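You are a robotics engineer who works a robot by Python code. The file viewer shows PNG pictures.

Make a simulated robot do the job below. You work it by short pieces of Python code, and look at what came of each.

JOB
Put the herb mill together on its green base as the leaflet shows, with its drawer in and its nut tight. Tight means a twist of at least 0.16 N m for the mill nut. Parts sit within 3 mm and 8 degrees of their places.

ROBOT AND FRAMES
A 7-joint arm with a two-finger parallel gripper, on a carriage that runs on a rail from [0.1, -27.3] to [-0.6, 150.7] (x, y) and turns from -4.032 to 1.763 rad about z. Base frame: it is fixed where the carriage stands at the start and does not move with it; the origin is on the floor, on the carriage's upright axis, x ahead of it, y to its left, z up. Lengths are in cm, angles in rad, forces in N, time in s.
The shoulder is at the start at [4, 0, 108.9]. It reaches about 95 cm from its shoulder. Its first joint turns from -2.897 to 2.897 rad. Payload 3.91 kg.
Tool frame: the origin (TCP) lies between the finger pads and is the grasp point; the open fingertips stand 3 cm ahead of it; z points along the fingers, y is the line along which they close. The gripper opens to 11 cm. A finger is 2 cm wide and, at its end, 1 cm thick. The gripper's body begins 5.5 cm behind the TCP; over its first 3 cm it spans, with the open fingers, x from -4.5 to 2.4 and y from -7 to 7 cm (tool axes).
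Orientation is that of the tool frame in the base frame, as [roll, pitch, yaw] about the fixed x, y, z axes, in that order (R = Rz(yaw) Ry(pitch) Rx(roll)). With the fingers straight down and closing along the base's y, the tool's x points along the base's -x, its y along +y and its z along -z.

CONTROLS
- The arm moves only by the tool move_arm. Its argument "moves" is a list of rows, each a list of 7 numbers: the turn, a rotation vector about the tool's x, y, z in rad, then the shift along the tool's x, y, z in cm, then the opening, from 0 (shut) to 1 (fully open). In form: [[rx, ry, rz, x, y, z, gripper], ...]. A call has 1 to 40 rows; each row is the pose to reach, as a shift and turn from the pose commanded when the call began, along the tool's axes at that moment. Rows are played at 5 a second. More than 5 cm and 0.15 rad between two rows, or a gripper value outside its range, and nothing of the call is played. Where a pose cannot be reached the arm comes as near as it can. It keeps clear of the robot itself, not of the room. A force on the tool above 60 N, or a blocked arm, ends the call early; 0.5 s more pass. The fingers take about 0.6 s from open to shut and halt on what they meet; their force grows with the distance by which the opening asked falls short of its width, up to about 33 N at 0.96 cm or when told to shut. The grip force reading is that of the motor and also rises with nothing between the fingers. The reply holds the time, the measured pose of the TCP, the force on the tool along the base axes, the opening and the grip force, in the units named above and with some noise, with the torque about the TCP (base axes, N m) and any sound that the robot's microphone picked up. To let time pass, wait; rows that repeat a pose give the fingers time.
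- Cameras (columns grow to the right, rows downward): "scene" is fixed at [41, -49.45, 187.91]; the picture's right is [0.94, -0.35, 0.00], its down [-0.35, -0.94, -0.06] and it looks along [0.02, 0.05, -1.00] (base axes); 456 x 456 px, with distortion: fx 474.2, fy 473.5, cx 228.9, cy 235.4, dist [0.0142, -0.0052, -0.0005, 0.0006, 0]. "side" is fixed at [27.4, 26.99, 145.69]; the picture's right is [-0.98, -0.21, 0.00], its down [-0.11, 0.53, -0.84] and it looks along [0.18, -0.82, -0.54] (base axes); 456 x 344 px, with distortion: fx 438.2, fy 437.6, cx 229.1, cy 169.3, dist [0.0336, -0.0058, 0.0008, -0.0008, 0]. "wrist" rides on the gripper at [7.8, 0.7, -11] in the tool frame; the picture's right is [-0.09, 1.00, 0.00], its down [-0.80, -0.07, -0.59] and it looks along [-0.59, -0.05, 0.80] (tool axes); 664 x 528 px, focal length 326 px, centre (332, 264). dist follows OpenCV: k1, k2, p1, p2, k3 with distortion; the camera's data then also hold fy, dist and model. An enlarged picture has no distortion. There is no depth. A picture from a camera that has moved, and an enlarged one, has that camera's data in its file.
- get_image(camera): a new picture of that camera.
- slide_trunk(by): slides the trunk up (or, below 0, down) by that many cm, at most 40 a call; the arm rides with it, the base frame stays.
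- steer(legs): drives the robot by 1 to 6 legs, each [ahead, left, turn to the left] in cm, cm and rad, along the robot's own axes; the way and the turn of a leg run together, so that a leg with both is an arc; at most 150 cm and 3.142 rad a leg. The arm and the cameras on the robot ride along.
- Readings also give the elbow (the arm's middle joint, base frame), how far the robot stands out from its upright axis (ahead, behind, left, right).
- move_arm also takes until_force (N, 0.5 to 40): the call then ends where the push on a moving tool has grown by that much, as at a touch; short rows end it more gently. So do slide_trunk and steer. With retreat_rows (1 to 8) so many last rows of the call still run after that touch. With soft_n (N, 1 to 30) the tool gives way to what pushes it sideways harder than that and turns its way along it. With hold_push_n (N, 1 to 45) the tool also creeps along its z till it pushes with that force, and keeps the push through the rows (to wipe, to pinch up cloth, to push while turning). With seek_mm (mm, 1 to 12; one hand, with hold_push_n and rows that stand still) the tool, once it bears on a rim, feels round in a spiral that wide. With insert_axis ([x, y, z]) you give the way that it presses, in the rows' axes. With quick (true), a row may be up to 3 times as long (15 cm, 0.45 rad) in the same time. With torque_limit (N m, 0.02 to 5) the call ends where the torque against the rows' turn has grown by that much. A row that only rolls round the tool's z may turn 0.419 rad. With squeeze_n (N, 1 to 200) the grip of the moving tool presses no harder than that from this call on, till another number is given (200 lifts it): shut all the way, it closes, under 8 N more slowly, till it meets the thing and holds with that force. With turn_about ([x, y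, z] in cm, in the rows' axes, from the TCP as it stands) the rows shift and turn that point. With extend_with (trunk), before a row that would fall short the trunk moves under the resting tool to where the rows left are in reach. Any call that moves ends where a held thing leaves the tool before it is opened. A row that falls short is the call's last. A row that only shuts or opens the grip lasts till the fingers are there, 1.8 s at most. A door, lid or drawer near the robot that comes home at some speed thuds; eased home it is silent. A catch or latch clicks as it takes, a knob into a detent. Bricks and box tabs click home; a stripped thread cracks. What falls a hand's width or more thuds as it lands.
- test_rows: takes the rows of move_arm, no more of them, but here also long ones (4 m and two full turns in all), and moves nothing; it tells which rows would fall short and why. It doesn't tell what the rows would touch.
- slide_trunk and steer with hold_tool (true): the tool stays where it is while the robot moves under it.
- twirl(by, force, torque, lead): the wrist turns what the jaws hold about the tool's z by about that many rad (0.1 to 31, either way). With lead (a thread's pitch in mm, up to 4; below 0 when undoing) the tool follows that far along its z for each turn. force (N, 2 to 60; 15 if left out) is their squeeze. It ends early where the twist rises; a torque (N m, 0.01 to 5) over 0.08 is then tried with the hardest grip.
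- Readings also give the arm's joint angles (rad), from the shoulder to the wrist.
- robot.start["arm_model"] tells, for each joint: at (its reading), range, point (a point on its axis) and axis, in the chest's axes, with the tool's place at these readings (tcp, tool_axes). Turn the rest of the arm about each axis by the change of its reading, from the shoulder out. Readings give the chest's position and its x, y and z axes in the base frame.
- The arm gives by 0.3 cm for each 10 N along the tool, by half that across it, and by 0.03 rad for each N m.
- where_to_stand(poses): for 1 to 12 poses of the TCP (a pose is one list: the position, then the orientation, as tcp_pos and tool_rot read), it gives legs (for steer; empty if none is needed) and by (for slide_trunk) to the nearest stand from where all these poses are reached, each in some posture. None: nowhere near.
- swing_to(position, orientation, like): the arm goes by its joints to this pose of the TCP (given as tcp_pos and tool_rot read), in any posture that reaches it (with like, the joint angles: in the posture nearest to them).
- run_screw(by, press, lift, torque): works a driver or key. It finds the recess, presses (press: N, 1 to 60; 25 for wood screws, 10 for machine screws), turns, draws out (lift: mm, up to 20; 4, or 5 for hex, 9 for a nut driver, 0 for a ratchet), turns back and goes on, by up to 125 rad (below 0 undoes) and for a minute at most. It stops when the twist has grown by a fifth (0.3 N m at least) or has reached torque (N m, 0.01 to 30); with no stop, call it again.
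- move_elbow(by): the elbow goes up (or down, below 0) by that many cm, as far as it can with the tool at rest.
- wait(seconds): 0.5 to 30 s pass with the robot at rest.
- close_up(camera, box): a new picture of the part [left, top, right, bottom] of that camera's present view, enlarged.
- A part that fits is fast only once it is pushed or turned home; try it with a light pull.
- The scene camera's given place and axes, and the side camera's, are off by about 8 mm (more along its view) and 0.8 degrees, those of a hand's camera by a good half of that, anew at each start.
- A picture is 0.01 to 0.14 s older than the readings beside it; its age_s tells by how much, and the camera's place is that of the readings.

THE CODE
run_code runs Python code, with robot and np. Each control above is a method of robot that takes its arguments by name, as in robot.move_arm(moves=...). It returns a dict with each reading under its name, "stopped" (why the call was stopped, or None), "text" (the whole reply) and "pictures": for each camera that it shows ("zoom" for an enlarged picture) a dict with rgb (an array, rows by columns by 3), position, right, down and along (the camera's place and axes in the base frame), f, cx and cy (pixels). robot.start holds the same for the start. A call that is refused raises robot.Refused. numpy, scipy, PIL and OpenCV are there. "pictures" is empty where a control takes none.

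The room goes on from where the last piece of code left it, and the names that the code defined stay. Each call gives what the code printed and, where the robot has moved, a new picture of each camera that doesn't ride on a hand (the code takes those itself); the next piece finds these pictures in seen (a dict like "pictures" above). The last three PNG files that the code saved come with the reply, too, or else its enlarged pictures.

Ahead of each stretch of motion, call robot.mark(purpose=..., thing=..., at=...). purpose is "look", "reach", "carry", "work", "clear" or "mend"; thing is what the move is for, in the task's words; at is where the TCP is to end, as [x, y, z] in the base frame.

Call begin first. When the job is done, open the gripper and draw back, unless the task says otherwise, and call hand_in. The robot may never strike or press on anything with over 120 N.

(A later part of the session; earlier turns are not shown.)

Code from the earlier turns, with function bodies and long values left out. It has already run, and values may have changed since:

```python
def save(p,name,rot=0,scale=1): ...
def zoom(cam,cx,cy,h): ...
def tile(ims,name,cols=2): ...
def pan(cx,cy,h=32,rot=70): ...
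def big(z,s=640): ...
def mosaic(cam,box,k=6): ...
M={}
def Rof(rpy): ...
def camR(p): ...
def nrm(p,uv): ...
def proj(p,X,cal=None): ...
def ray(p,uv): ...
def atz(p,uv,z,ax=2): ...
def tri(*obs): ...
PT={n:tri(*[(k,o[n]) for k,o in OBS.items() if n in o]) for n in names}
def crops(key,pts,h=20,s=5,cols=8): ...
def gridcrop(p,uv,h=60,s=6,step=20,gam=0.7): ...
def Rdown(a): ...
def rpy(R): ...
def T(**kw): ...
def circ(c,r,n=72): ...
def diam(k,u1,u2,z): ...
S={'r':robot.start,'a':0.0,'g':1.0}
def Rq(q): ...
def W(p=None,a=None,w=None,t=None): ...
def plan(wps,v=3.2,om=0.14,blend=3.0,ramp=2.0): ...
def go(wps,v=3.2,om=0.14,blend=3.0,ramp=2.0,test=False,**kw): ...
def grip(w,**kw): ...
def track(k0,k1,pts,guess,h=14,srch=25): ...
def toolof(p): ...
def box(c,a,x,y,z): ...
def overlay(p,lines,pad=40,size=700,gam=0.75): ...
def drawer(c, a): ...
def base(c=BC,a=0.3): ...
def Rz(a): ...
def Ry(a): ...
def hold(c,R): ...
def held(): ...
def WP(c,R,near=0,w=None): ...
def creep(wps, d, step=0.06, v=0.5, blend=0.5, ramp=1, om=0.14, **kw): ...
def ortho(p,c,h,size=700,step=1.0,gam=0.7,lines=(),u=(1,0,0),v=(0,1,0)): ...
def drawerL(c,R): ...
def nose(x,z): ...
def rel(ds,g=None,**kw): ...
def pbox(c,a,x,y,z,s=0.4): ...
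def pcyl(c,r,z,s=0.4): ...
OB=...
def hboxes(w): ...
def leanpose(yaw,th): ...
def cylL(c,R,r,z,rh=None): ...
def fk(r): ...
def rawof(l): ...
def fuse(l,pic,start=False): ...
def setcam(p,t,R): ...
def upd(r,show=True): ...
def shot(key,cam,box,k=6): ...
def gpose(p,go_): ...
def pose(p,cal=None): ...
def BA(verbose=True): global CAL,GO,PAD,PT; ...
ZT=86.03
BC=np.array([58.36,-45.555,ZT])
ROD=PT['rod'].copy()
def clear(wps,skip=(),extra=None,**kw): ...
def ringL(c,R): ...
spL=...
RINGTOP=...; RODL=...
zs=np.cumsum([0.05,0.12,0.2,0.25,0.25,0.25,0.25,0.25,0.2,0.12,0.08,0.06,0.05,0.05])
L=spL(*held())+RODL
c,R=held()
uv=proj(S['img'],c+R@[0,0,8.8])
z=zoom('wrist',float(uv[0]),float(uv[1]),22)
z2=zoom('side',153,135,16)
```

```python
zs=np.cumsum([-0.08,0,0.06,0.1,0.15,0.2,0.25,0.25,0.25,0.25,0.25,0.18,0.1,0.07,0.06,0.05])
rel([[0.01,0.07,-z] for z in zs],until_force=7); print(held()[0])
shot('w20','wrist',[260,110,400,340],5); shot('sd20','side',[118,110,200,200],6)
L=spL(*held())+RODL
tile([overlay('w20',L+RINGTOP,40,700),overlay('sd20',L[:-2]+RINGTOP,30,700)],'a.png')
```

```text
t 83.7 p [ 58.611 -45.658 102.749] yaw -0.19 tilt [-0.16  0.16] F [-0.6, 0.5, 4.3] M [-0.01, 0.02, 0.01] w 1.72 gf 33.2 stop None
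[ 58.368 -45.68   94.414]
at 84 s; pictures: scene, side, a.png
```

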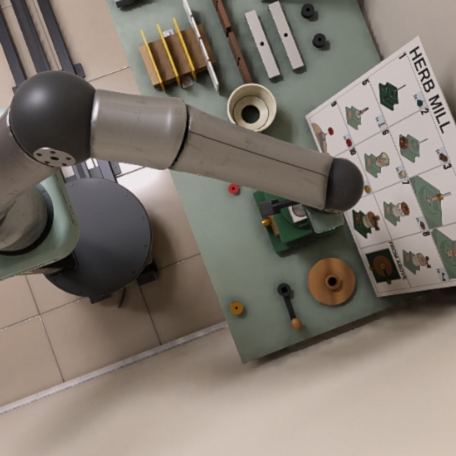

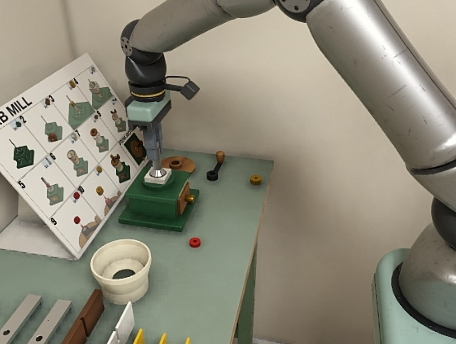

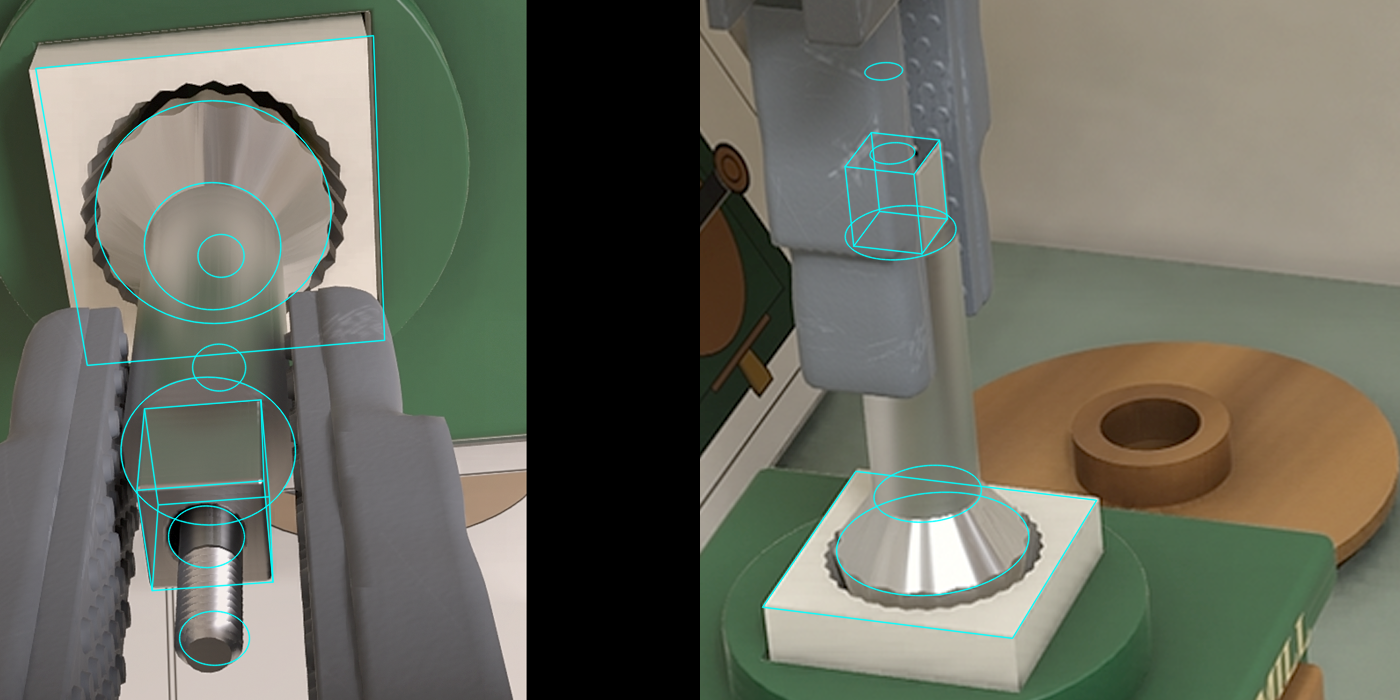

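```python
shot('sc22','scene',[205,60,300,150],6); shot('sd22','side',[60,228,170,335],6)
print(tri(('sc22',proj(M['sc22'],[56.6,-22.7,92.6])),('sd22',proj(M['sd22'],[56.6,-22.7,92.6]))))
tile([ortho('sc22',[56.6,-22.7,92.6],7,840,1),M['sd22']['rgb']],'a.png')
```

```text
[ 56.6 -22.7  92.6]
at 84 s; pictures: a.png
```

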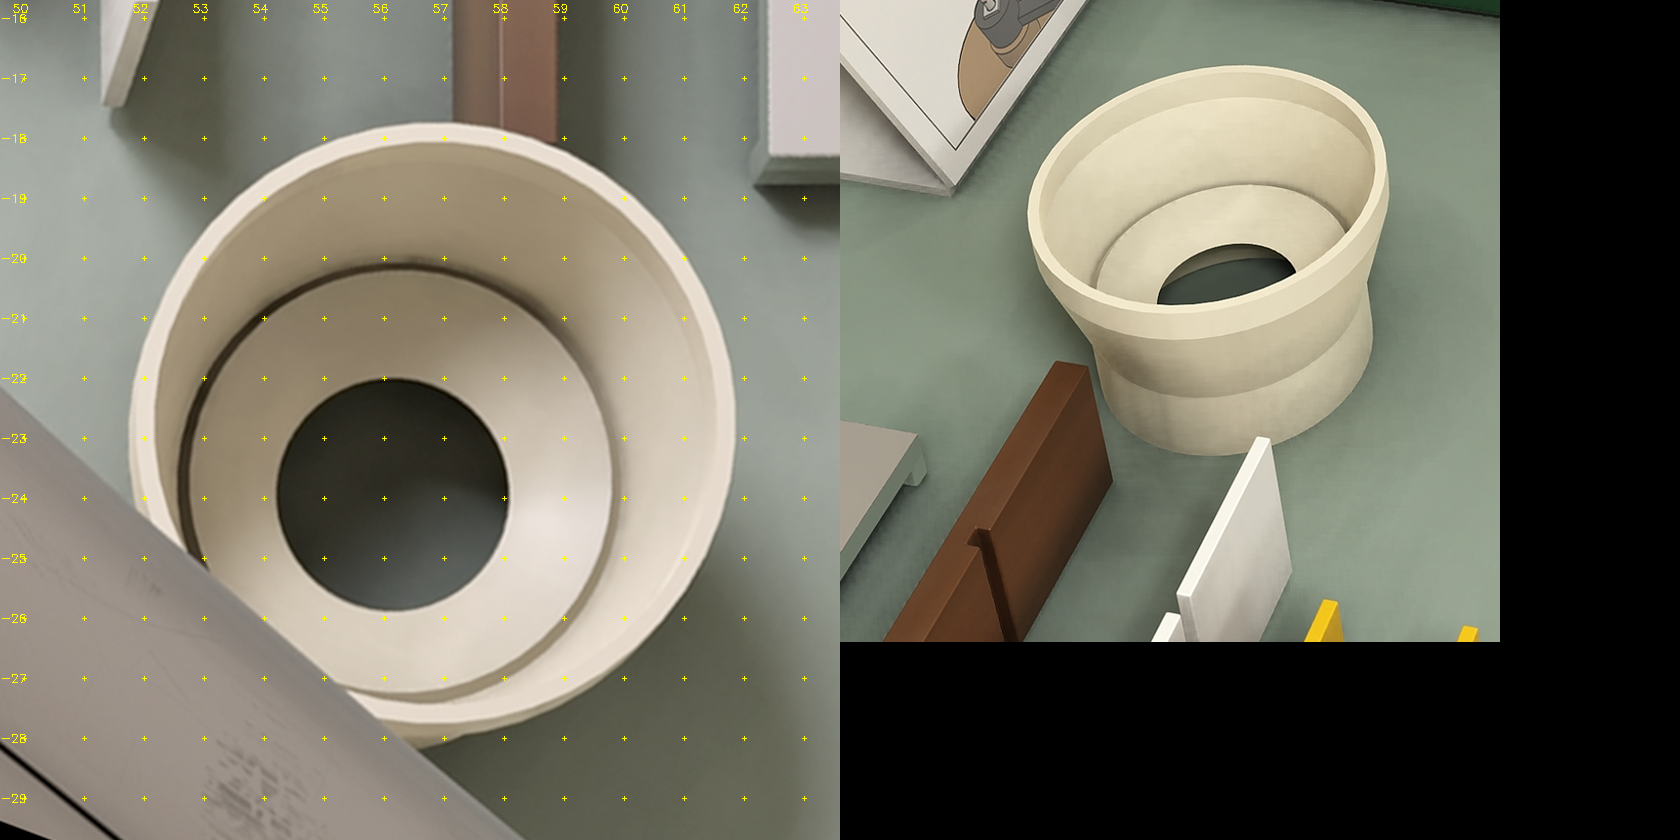

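```python
def hopL(c,R): return cylL(c,R,5.0,(5.8,6.6),4.69)+cylL(c,R,4.0,(0,2.8))
HC=np.array([56.85,-22.74,ZT])
tile([overlay(k,hopL(HC,np.eye(3)),20,800) for k in('sc22','sd22')],'a.png')
```

```text
at 84 s; pictures: a.png
```

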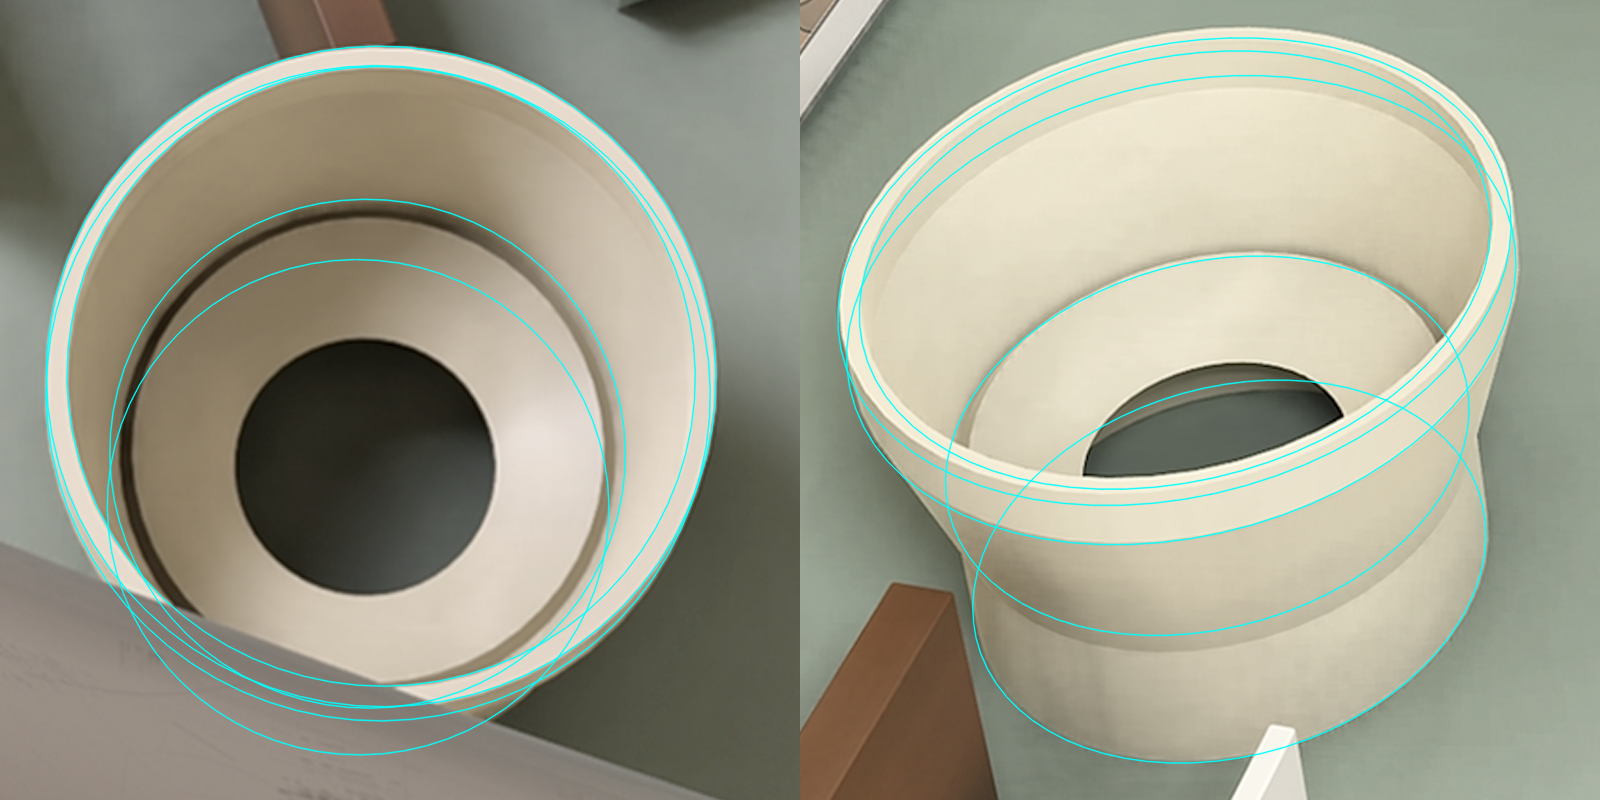

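```python
def hopL(c,R): return cylL(c,R,5.0,(5.8,6.8),4.69)+cylL(c,R,4.0,(0,))
HC=np.array([56.83,-22.79,ZT]); OB['hopper']=pcyl(HC,5,(91,92.83)); OB['sp']=pcyl(BC,0.9,(95,103.3))
gH=np.r_[HC[:2],94.3]
robot.mark(purpose='clear',thing='spindle',at=[58.6,-45.6,110])
grip(3.0)
wps=[W([58.6,-45.3,111.5],0,7),W(gH+[0.3,-2,12],0,11),W(gH+[0,0,3.2],0,11)]
if clear(wps,blend=3)>0.4:
    robot.mark(purpose='reach',thing='hopper',at=gH.tolist())
    go(wps,blend=3)
    shot('w23','wrist',[170,40,490,340],3); shot('sd23','side',[118,110,200,200],6)
    SPC=np.array([58.36,-45.57,94.41])
    tile([overlay('w23',hopL(HC,np.eye(3))[1:3],60,800),overlay('sd23',spL(SPC,Rz(0)),60,800)],'a.png')
```

```text
t 84.7 p [ 58.596 -45.603 102.765] yaw -0.13 tilt [-0.16  0.17] F [0.8, 1.0, -0.6] M [-0.05, -0.02, 0.0] w 3.04 gf 0.0 stop None
   ['mean force: [-0.31, -0.11, 0.06]']
14 rows; gaps {'rod': (1.25, 0.5, 5), 'sp': (0.67, 0.5, 5), 'hopper': (1.74, 14.0, 5)} every row is in reach
t 87.9 p [ 56.972 -22.774  97.364] yaw -0.31 tilt [ 0.06 -0.27] F [-0.5, -0.5, 0.0] M [-0.01, 0.0, 0.0] w 10.81 gf 0.2 stop None
at 88 s; pictures: scene, side, a.png
```

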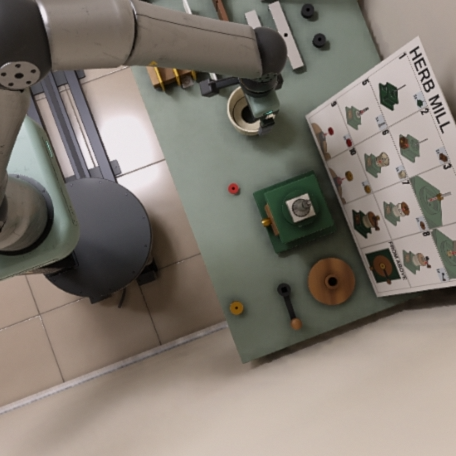

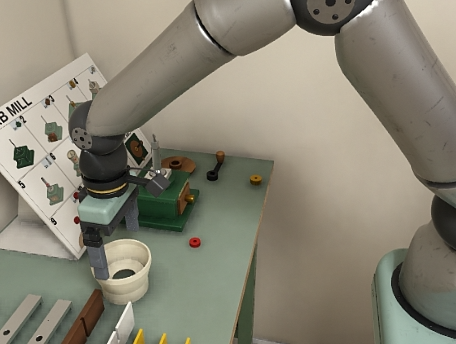

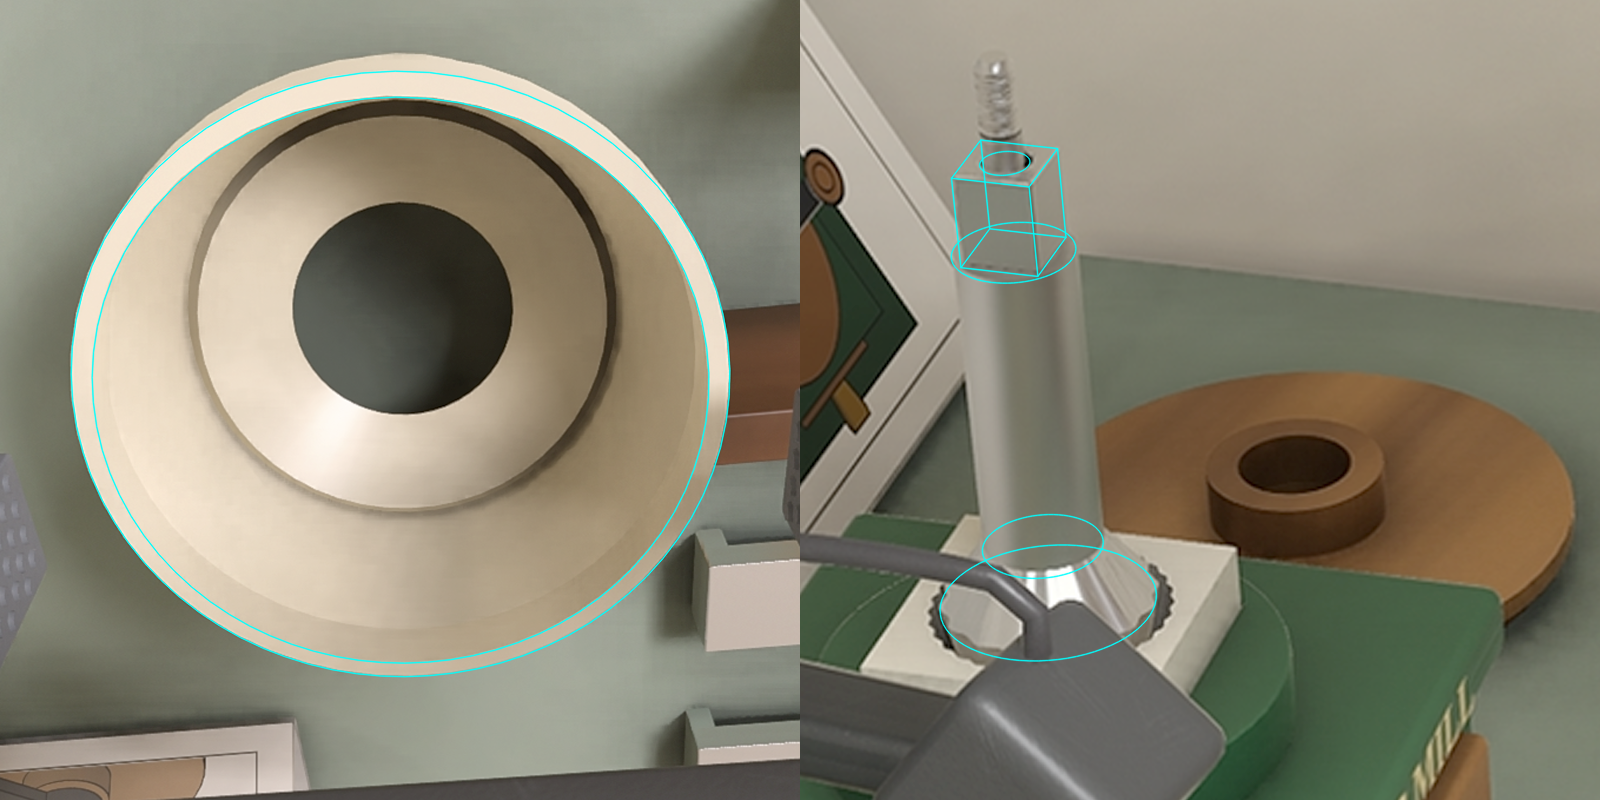

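```python
go([W(gH,0,11)],v=1.2)
if np.abs(S['p']-gH).max()<0.2: grip(9.25)
shot('w24','wrist',[150,40,510,340],3)
tile([overlay('w24',hopL(HC,np.eye(3))[1:3],100,800)],'a.png',1)
```

```text
t 89.4 p [ 56.786 -22.689  94.17 ] yaw 0.24 tilt [-0.4  -0.08] F [0.5, -0.1, -1.1] M [-0.02, -0.01, 0.01] w 10.81 gf 0.0 stop None
t 90.3 p [ 56.792 -22.75   94.17 ] yaw 0.18 tilt [-0.39 -0.08] F [1.0, -0.7, -0.5] M [0.0, -0.02, 0.0] w 9.94 gf 20.3 stop None
   ['mean force: [-0.06, -0.21, 0.33]']
at 90 s; pictures: scene, side, a.png
```

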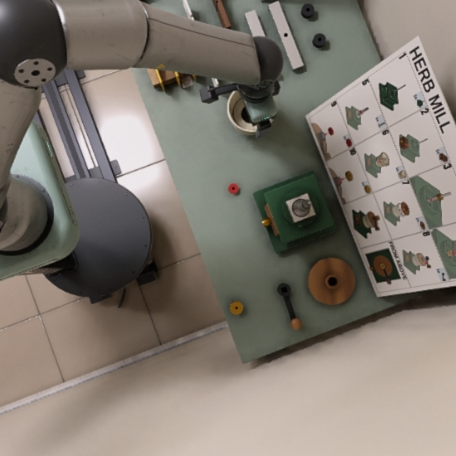

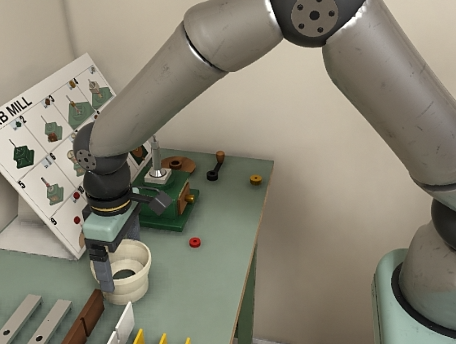

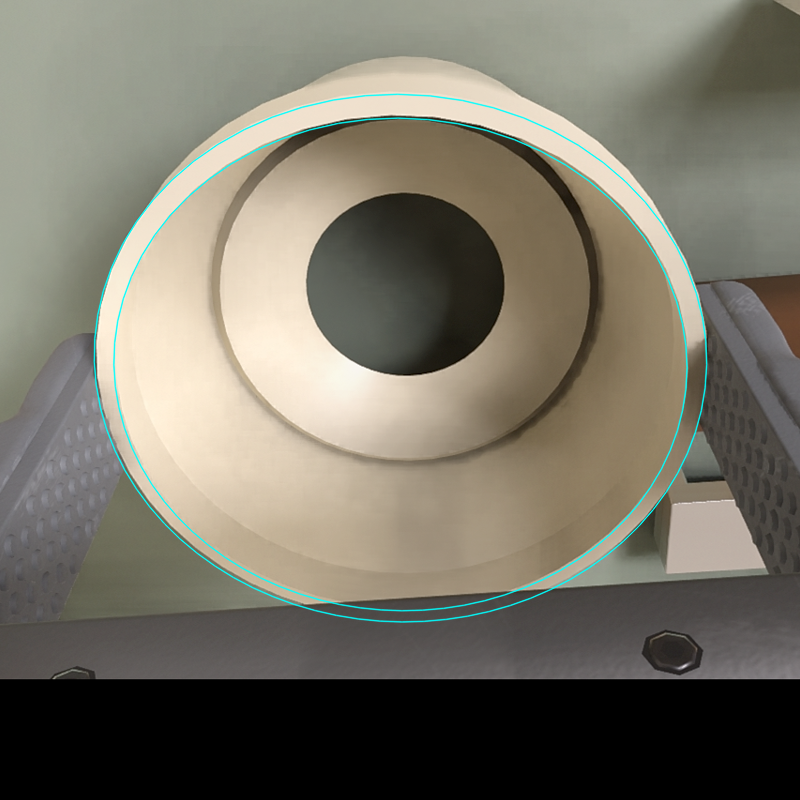

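```python
hold([56.81,-22.78,ZT],np.eye(3)); OB.pop('hopper'); I3=np.eye(3)
wps=[WP([56.85,-23.3,97],I3),WP([57.6,-35,108.2],I3),WP([58.36,-45.6,107.8],I3),WP([58.36,-45.6,96.0],I3)]
robot.mark(purpose='carry',thing='hopper',at=WP([58.36,-45.56,93.4],I3)['p'].tolist())
rows,Q=plan(wps,v=2.6,blend=2.5,ramp=3); print((Q[:,:3]-[0,0,8.14]).round(1).tolist())
if clear(wps,v=2.6,blend=2.5,ramp=3)>0.4:
    go(wps,v=2.6,blend=2.5,ramp=3); print(held()[0])
    shot('w25','wrist',[150,40,510,340],3); shot('sd25','side',[110,110,205,205],6)
    L=hopL(*held())+[circ([58.36,-45.555,94.6],3.6)]+cylL(ROD,I3,0.19,(0,))
    tile([overlay(k,L,30,800) for k in('w25','sd25')],'a.png')
```

```text
[[56.8, -22.8, 86.5], [56.8, -22.8, 87.7], [56.8, -22.9, 89.8], [56.8, -23.1, 92.4], [56.8, -23.2, 94.9], [56.9, -23.9, 97.3], [57.0, -25.6, 99.2], [57.1, -27.4, 101.0], [57.2, -29.3, 102.7], [57.3, -31.1, 104.5], [57.5, -32.9, 106.2], [57.6, -35.0, 107.7], [57.8, -37.5, 108.1], [57.9, -40.0, 108.0], [58.1, -42.5, 107.9], [58.3, -44.9, 107.2], [58.3, -45.6, 104.9], [58.3, -45.6, 102.3], [58.3, -45.6, 99.8], [58.3, -45.6, 97.7], [58.3, -45.6, 96.4], [58.3, -45.6, 96.0]]
22 rows; gaps {'slats': (0.76, 0.5, 5)} every row is in reach
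t 95.1 p [ 58.255 -45.762 103.987] yaw 0.17 tilt [-0.3   0.09] F [0.8, 0.5, -1.4] M [0.04, -0.02, -0.01] w 9.94 gf 20.1 stop None
[ 58.249 -45.78   95.847]
at 95 s; pictures: scene, side, a.png
```

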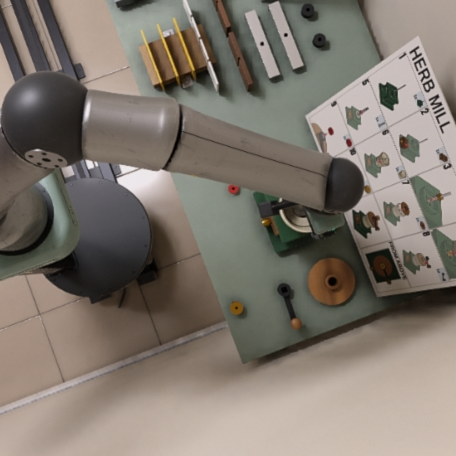

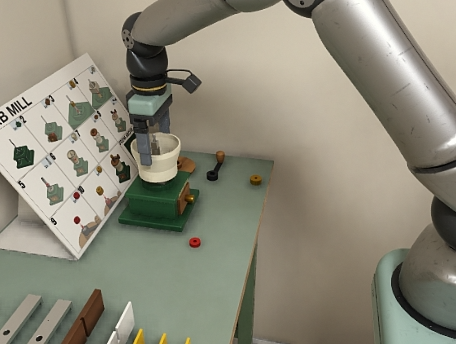

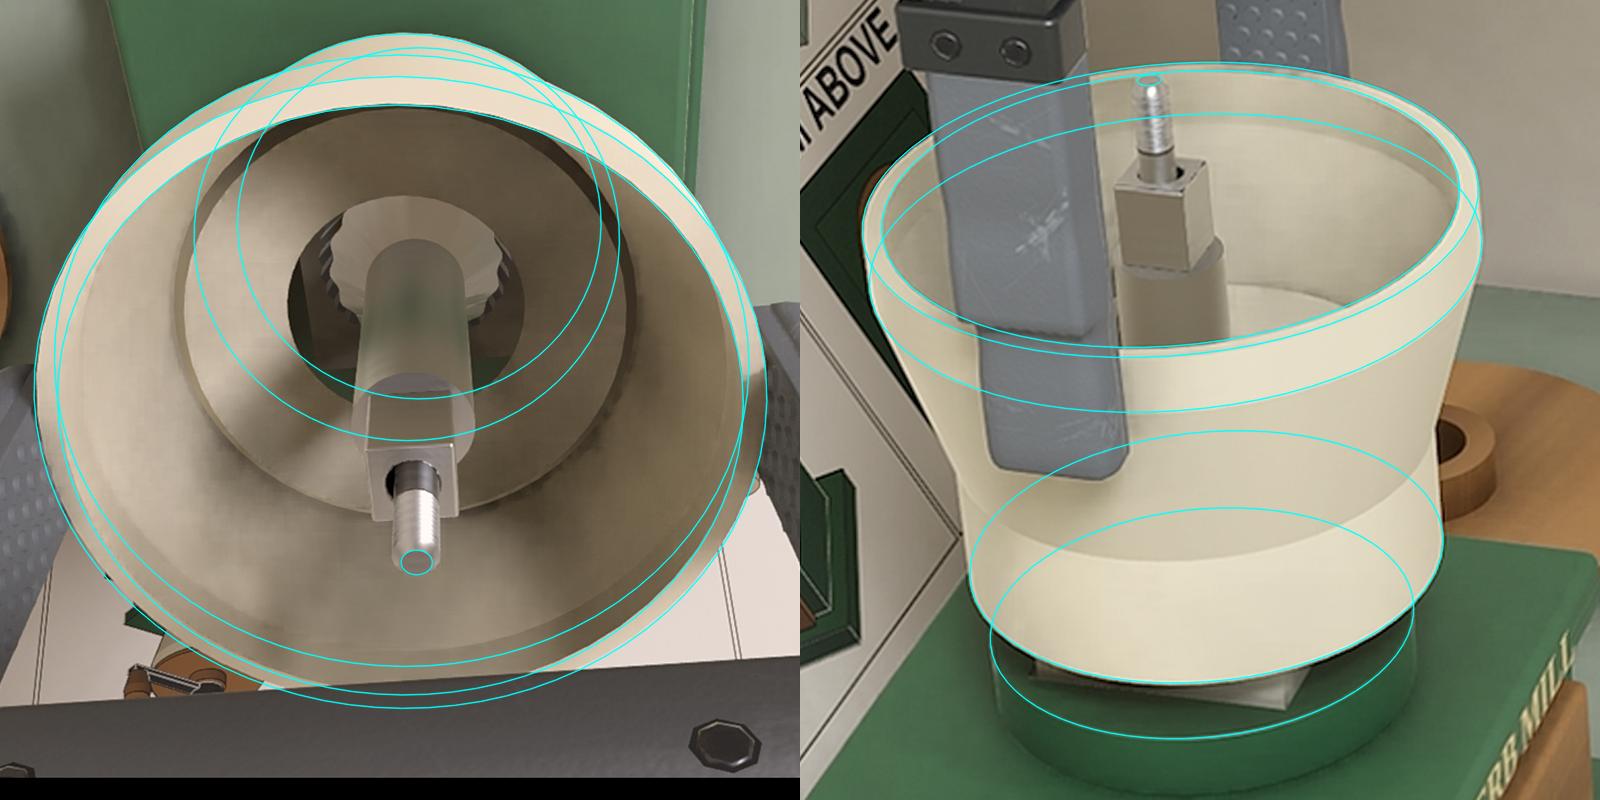

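```python
zs=np.cumsum([0.12,0.2,0.25,0.25,0.2,0.15,0.15,0.2,0.25,0.25,0.2,0.12,0.08,0.06,0.05]); print(zs[-1])
rel([[0.11*min(1,(i+1)/3),0.21*min(1,(i+1)/3),-z] for i,z in enumerate(zs)],until_force=6); print(held()[0])
shot('w26','wrist',[150,40,510,340],3); shot('sd26','side',[110,110,205,205],6)
L=hopL(*held())+cylL(ROD,I3,0.19,(0,))
tile([overlay(k,L,30,700) for k in('w26','sd26')],'a.png')
LID=np.r_[PT['lid'][:2],ZT]
def lidL(c,R): return cylL(c,R,5.0,(0.5,0.9))+cylL(c,R,1.6,(0.9,1.9),1.02)
shot('sc26','scene',[220,245,365,340],6)
tile([overlay(k,lidL(LID,I3),20,600) for k in('sc26','sd0','w0')],'b.png',3)
```

```text
2.53
t 98.3 p [ 58.467 -45.468 101.619] yaw 0.13 tilt [-0.34 -0.02] F [-1.2, -0.3, 0.9] M [-0.06, 0.0, -0.01] w 9.94 gf 19.9 stop None
[ 58.477 -45.492  93.48 ]
at 98 s; pictures: scene, side, a.png, b.png
```

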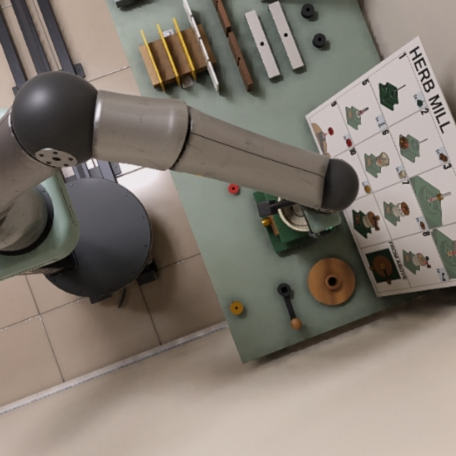

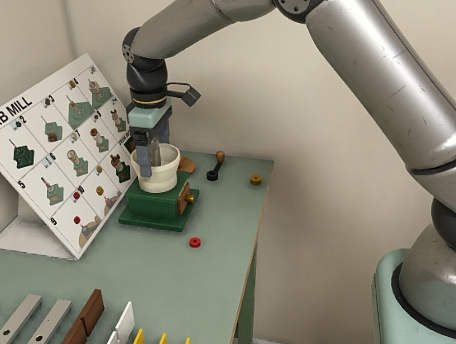

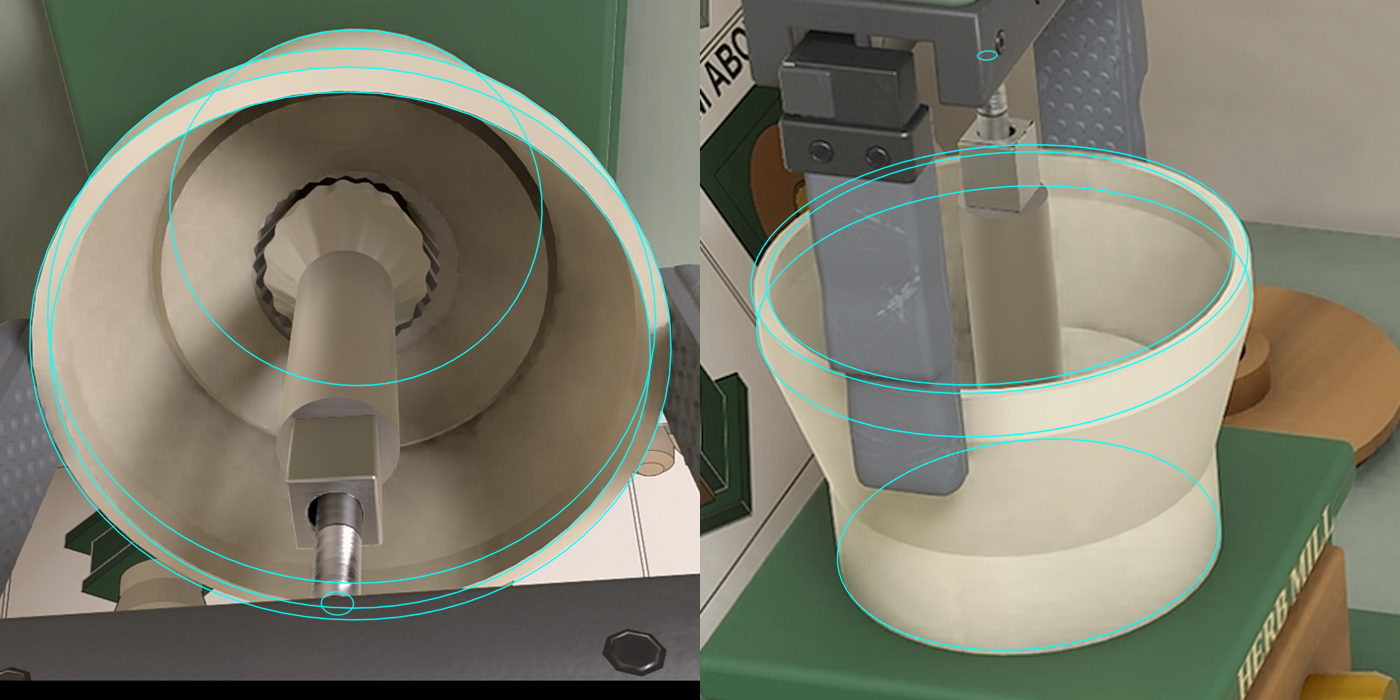

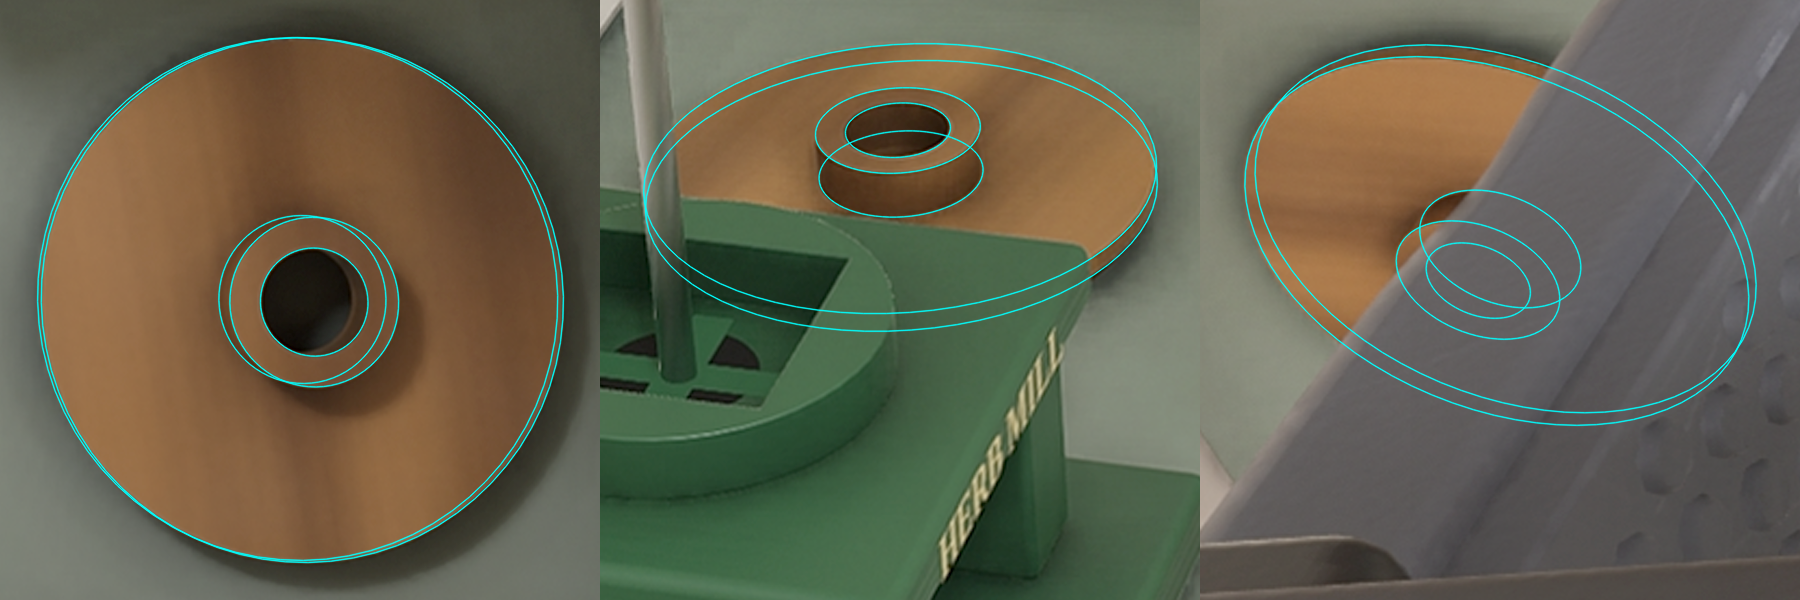

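```python
d=(S['R'].T@np.array([-0.08,-0.09,0])).tolist()
robot.mark(purpose='clear',thing='hopper',at=[58.4,-45.6,110])
upd(robot.move_arm(moves=[[0,0,0]+d+[S['g']],[0,0,0]+d+[S['g']],[0,0,0]+d+[1.0]])); S['g']=1.0
OB['hopper']=np.vstack([circ([58.36,-45.56,z],r) for z,r in((100.25,5),(99.3,5),(98,4.6),(96,4),(94,4))])
gL=np.r_[LID[:2],90.1]
wps=[W([58.4,-45.9,110.3],0,11),W([60.0,-58,109.5],0,6),W(gL+[0,0,9],0,4.6),W(gL+[0,0,2.6],0,4.6)]
if clear(wps,blend=3.5)>0.35:
    robot.mark(purpose='reach',thing='lid',at=gL.tolist())
    go(wps,blend=3.5)
    shot('w27','wrist',[200,80,470,340],3); shot('sd27','side',[110,110,205,205],6)
    tile([overlay('w27',lidL(LID,I3),30,700),overlay('sd27',hopL(np.array([58.36,-45.555,93.43]),I3),30,700)],'a.png')
```

```text
t 99.2 p [ 58.373 -45.502 101.588] yaw 0.24 tilt [-0.29 -0.01] F [0.5, -0.1, 0.2] M [-0.03, -0.02, -0.01] w 11.02 gf 0.0 stop None
   ['mean force: [0.34, -0.1, -0.07]']
14 rows; gaps {'rod': (1.88, 5.25, 5), 'hopper': (0.47, 0.5, 8), 'lid': (1.87, 14.0, 8)} every row is in reach
t 102.4 p [ 60.309 -62.21   92.625] yaw -0.20 tilt [ 0.27 -0.2 ] F [0.3, 0.0, 0.1] M [0.01, -0.02, 0.01] w 4.58 gf 0.1 stop None
at 102 s; pictures: scene, side, a.png
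```

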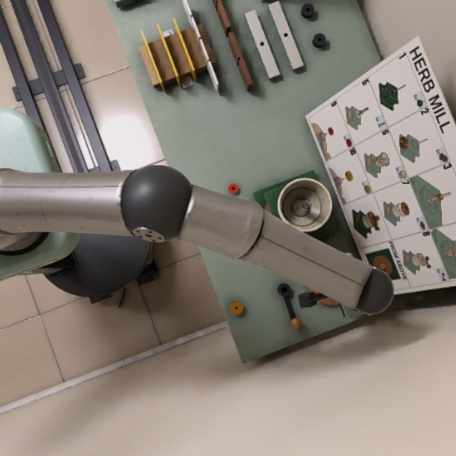

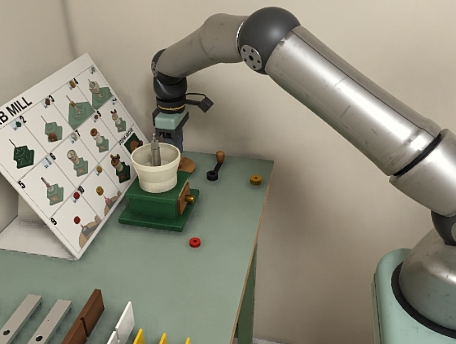

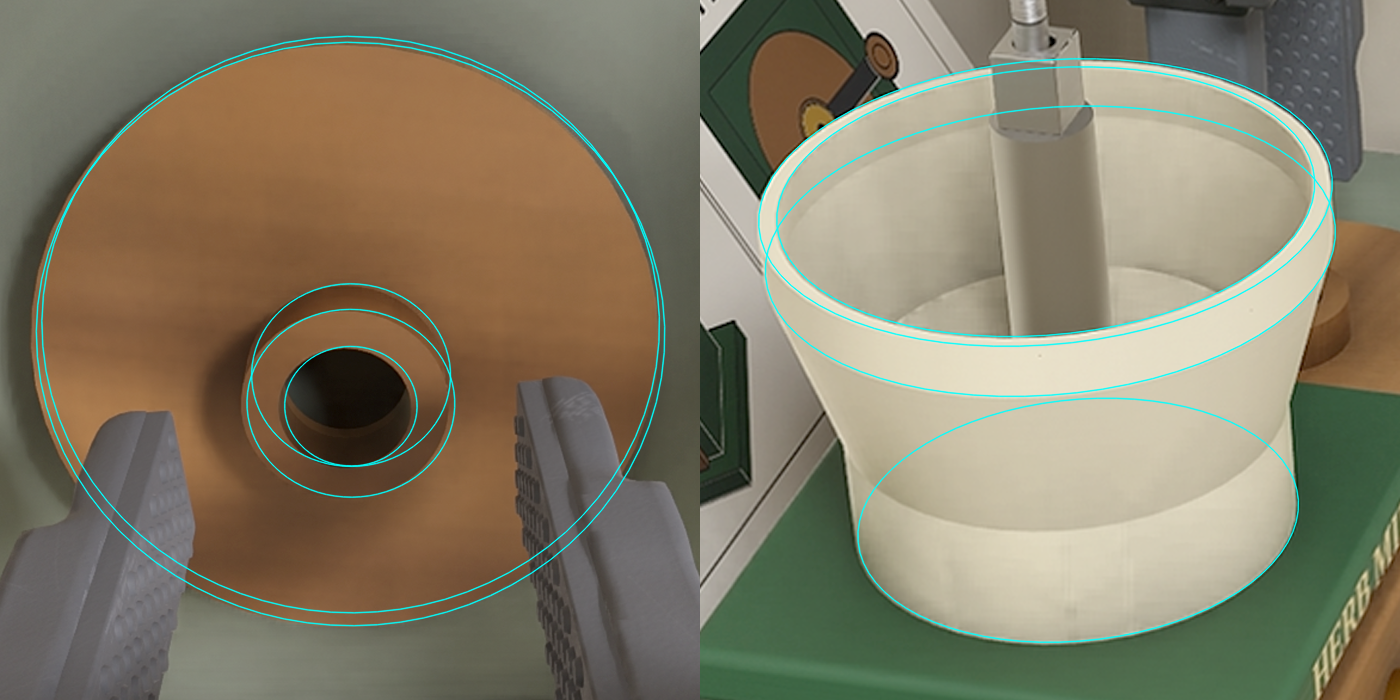

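```python
go([W(gL+[0.02,-0.07,0.03],0,4.2)],v=1.1)
if np.abs(S['p']-gL).max()<0.25: grip(0)
shot('w28','wrist',[190,80,480,340],3)
tile([overlay('w28',lidL(LID,I3),30,700),ortho('w28',LID+[0,0,1.9],2,700,0.5)],'a.png')
```

```text
t 103.7 p [ 60.41  -62.246  90.11 ] yaw -0.18 tilt [-0.04  0.5 ] F [0.2, -0.5, -0.1] M [0.01, 0.05, 0.0] w 4.31 gf 0.0 stop None
t 104.3 p [ 60.43  -62.234  90.16 ] yaw 0.20 tilt [-0.08  0.45] F [-0.4, 0.1, -0.7] M [0.02, 0.04, -0.03] w 3.02 gf 33.1 stop None
   ['mean force: [-0.15, 0.21, -0.03]']
at 104 s; pictures: scene, side, a.png
```

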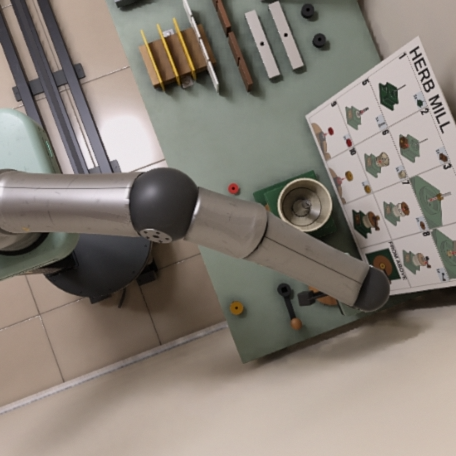

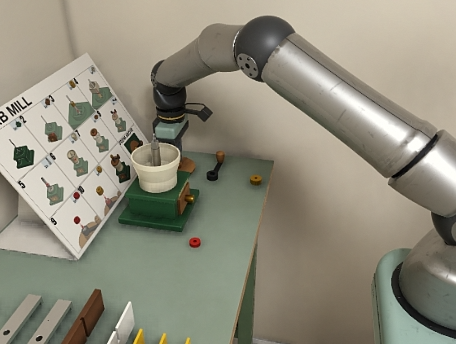

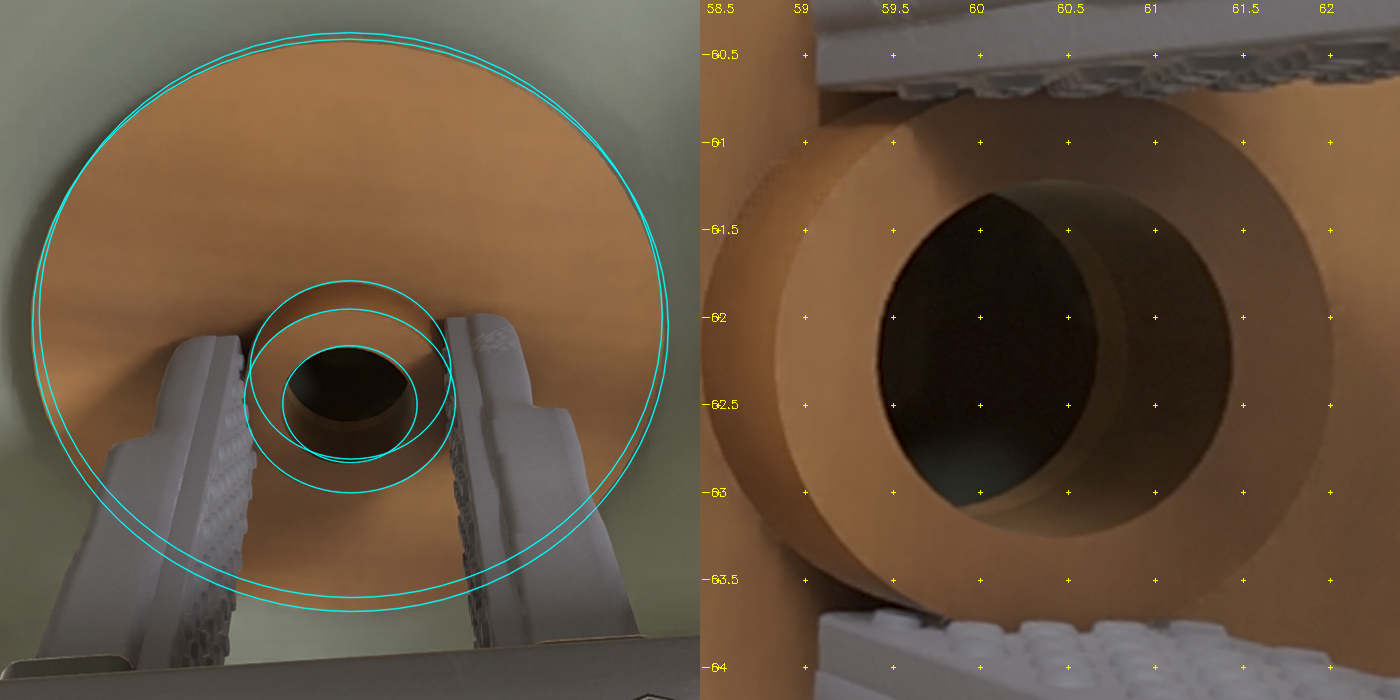

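```python
hold([60.43,-62.23,ZT],I3); OB.pop('lid')
wps=[WP([60.2,-61,99],I3),WP([59.4,-54.5,107.6],I3),WP([58.36,-45.6,107.4],I3),WP([58.36,-45.56,103.7],I3)]
robot.mark(purpose='carry',thing='lid',at=WP([58.36,-45.56,99.73],I3)['p'].tolist())
kw=dict(v=2.6,blend=2.0,ramp=3.5)
rows,Q=plan(wps,**kw); print((Q[:,:3]-[0,0,4.13]).round(1).tolist())
if clear(wps,**kw)>0.4:
    go(wps,**kw); print(held()[0])
    shot('w29','wrist',[190,80,480,340],4); shot('sd29','side',[110,105,205,200],6)
    L=lidL(*held())+cylL(ROD,I3,0.19,(0,))
    tile([overlay('w29',L[2:],60,700),overlay('sd29',L+hopL(np.array([58.36,-45.555,93.43]),I3)[1:2],30,700)],'a.png')
```

```text
[[60.4, -62.2, 86.4], [60.4, -62.1, 87.4], [60.4, -61.9, 89.1], [60.3, -61.7, 91.6], [60.3, -61.5, 94.0], [60.2, -61.3, 96.4], [60.2, -60.8, 98.8], [60.0, -59.6, 100.9], [59.8, -58.1, 102.8], [59.7, -56.7, 104.7], [59.5, -55.1, 106.6], [59.2, -53.0, 107.5], [58.9, -50.6, 107.5], [58.7, -48.1, 107.5], [58.4, -45.9, 106.8], [58.4, -45.6, 105.1], [58.4, -45.6, 104.0], [58.4, -45.6, 103.7]]
18 rows; gaps {'rod': (1.2, 17.25, 5), 'sp': (1.65, 18.0, 5)} every row is in reach
t 108.2 p [ 58.283 -45.479 107.772] yaw 0.17 tilt [0.01 0.5 ] F [0.0, 0.1, -0.2] M [0.0, -0.02, -0.01] w 3.02 gf 32.6 stop None
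[ 58.28  -45.468 103.643]
at 108 s; pictures: scene, side, a.png
```

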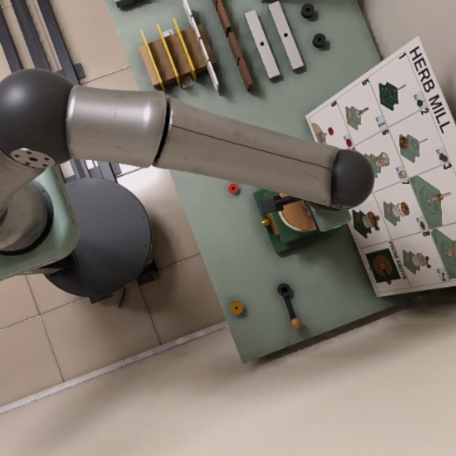

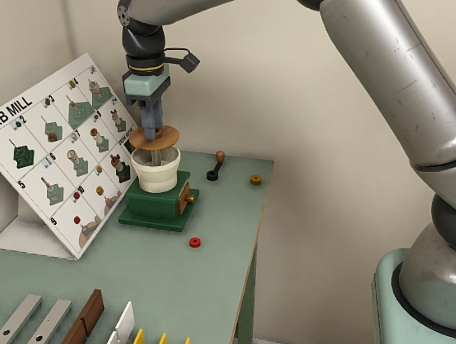

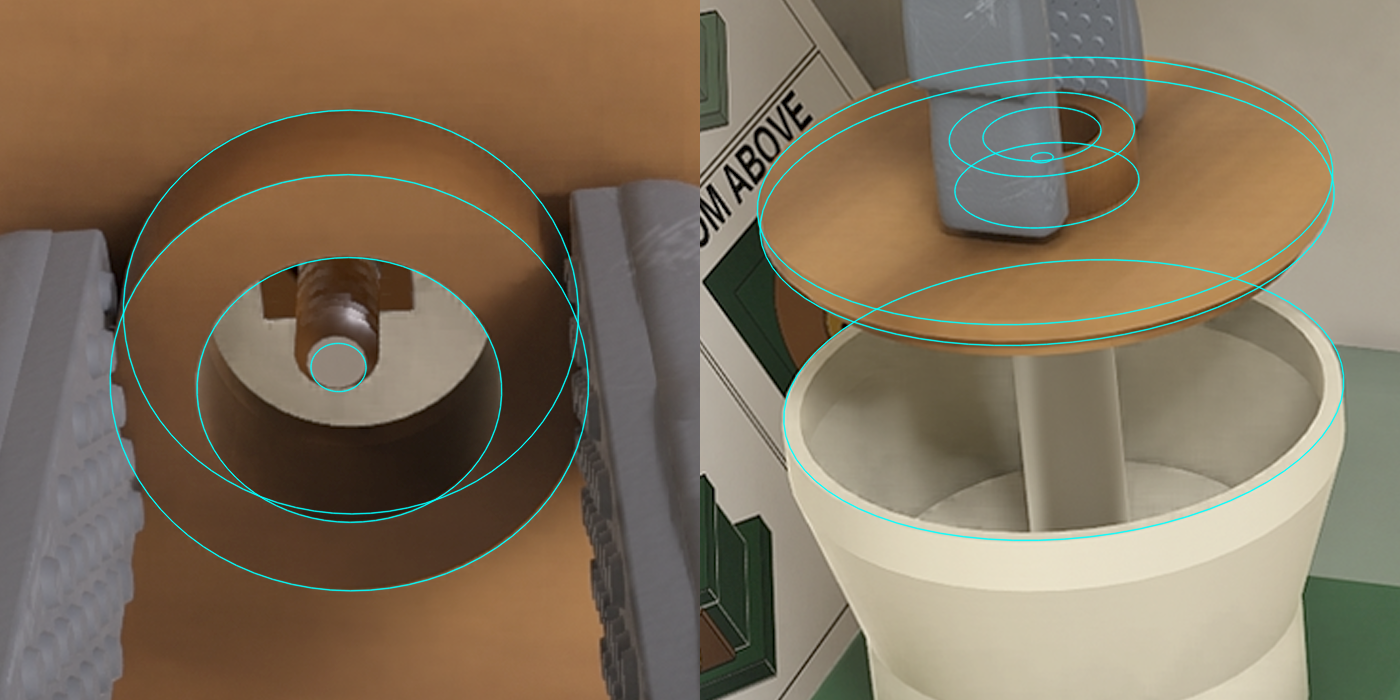

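```python
zs=np.cumsum([0.15,0.25,0.3,0.35,0.35,0.35,0.3,0.25,0.25,0.3,0.3,0.2,0.18,0.15,0.12,0.08,0.06,0.05]); print(zs[-1])
rel([[0.05*min(1,(i+1)/2),-0.11*min(1,(i+1)/2),-z] for i,z in enumerate(zs)],until_force=5); print(held()[0])
shot('w30','wrist',[190,80,480,340],4); shot('sd30','side',[110,105,205,200],6)
L=lidL(*held())+cylL(ROD,I3,0.19,(0,))
tile([overlay('w30',L[2:],60,700),overlay('sd30',L,60,700)],'a.png')
CR=np.array([50.31,-60.28,ZT])
def crL(c,R): return cylL(c,R,1.38,(0,1.43))+[l@R.T+c for l in box(np.zeros(3),0,(-.64,.64),(-.64,.64),(0,1.43))[:2]+box(np.zeros(3),0,(-.6,.6),(-7.5,-1.3),(0,0.5))[1:2]+[circ([0,-7.5,3.0],1.1)]]
shot('sc30','scene',[220,245,365,340],6)
tile([overlay(k,crL(CR,Rz(-2)),20,600) for k in('sc30','sd0','w4')],'b.png',3)
```

```text
3.9899999999999998
t 112.1 p [ 58.38  -45.729 103.795] yaw 0.18 tilt [-0.07  0.41] F [-0.6, -0.5, 1.8] M [-0.07, 0.0, -0.04] w 3.02 gf 32.6 stop None
[ 58.382 -45.724  99.665]
at 112 s; pictures: scene, side, a.png, b.png
```

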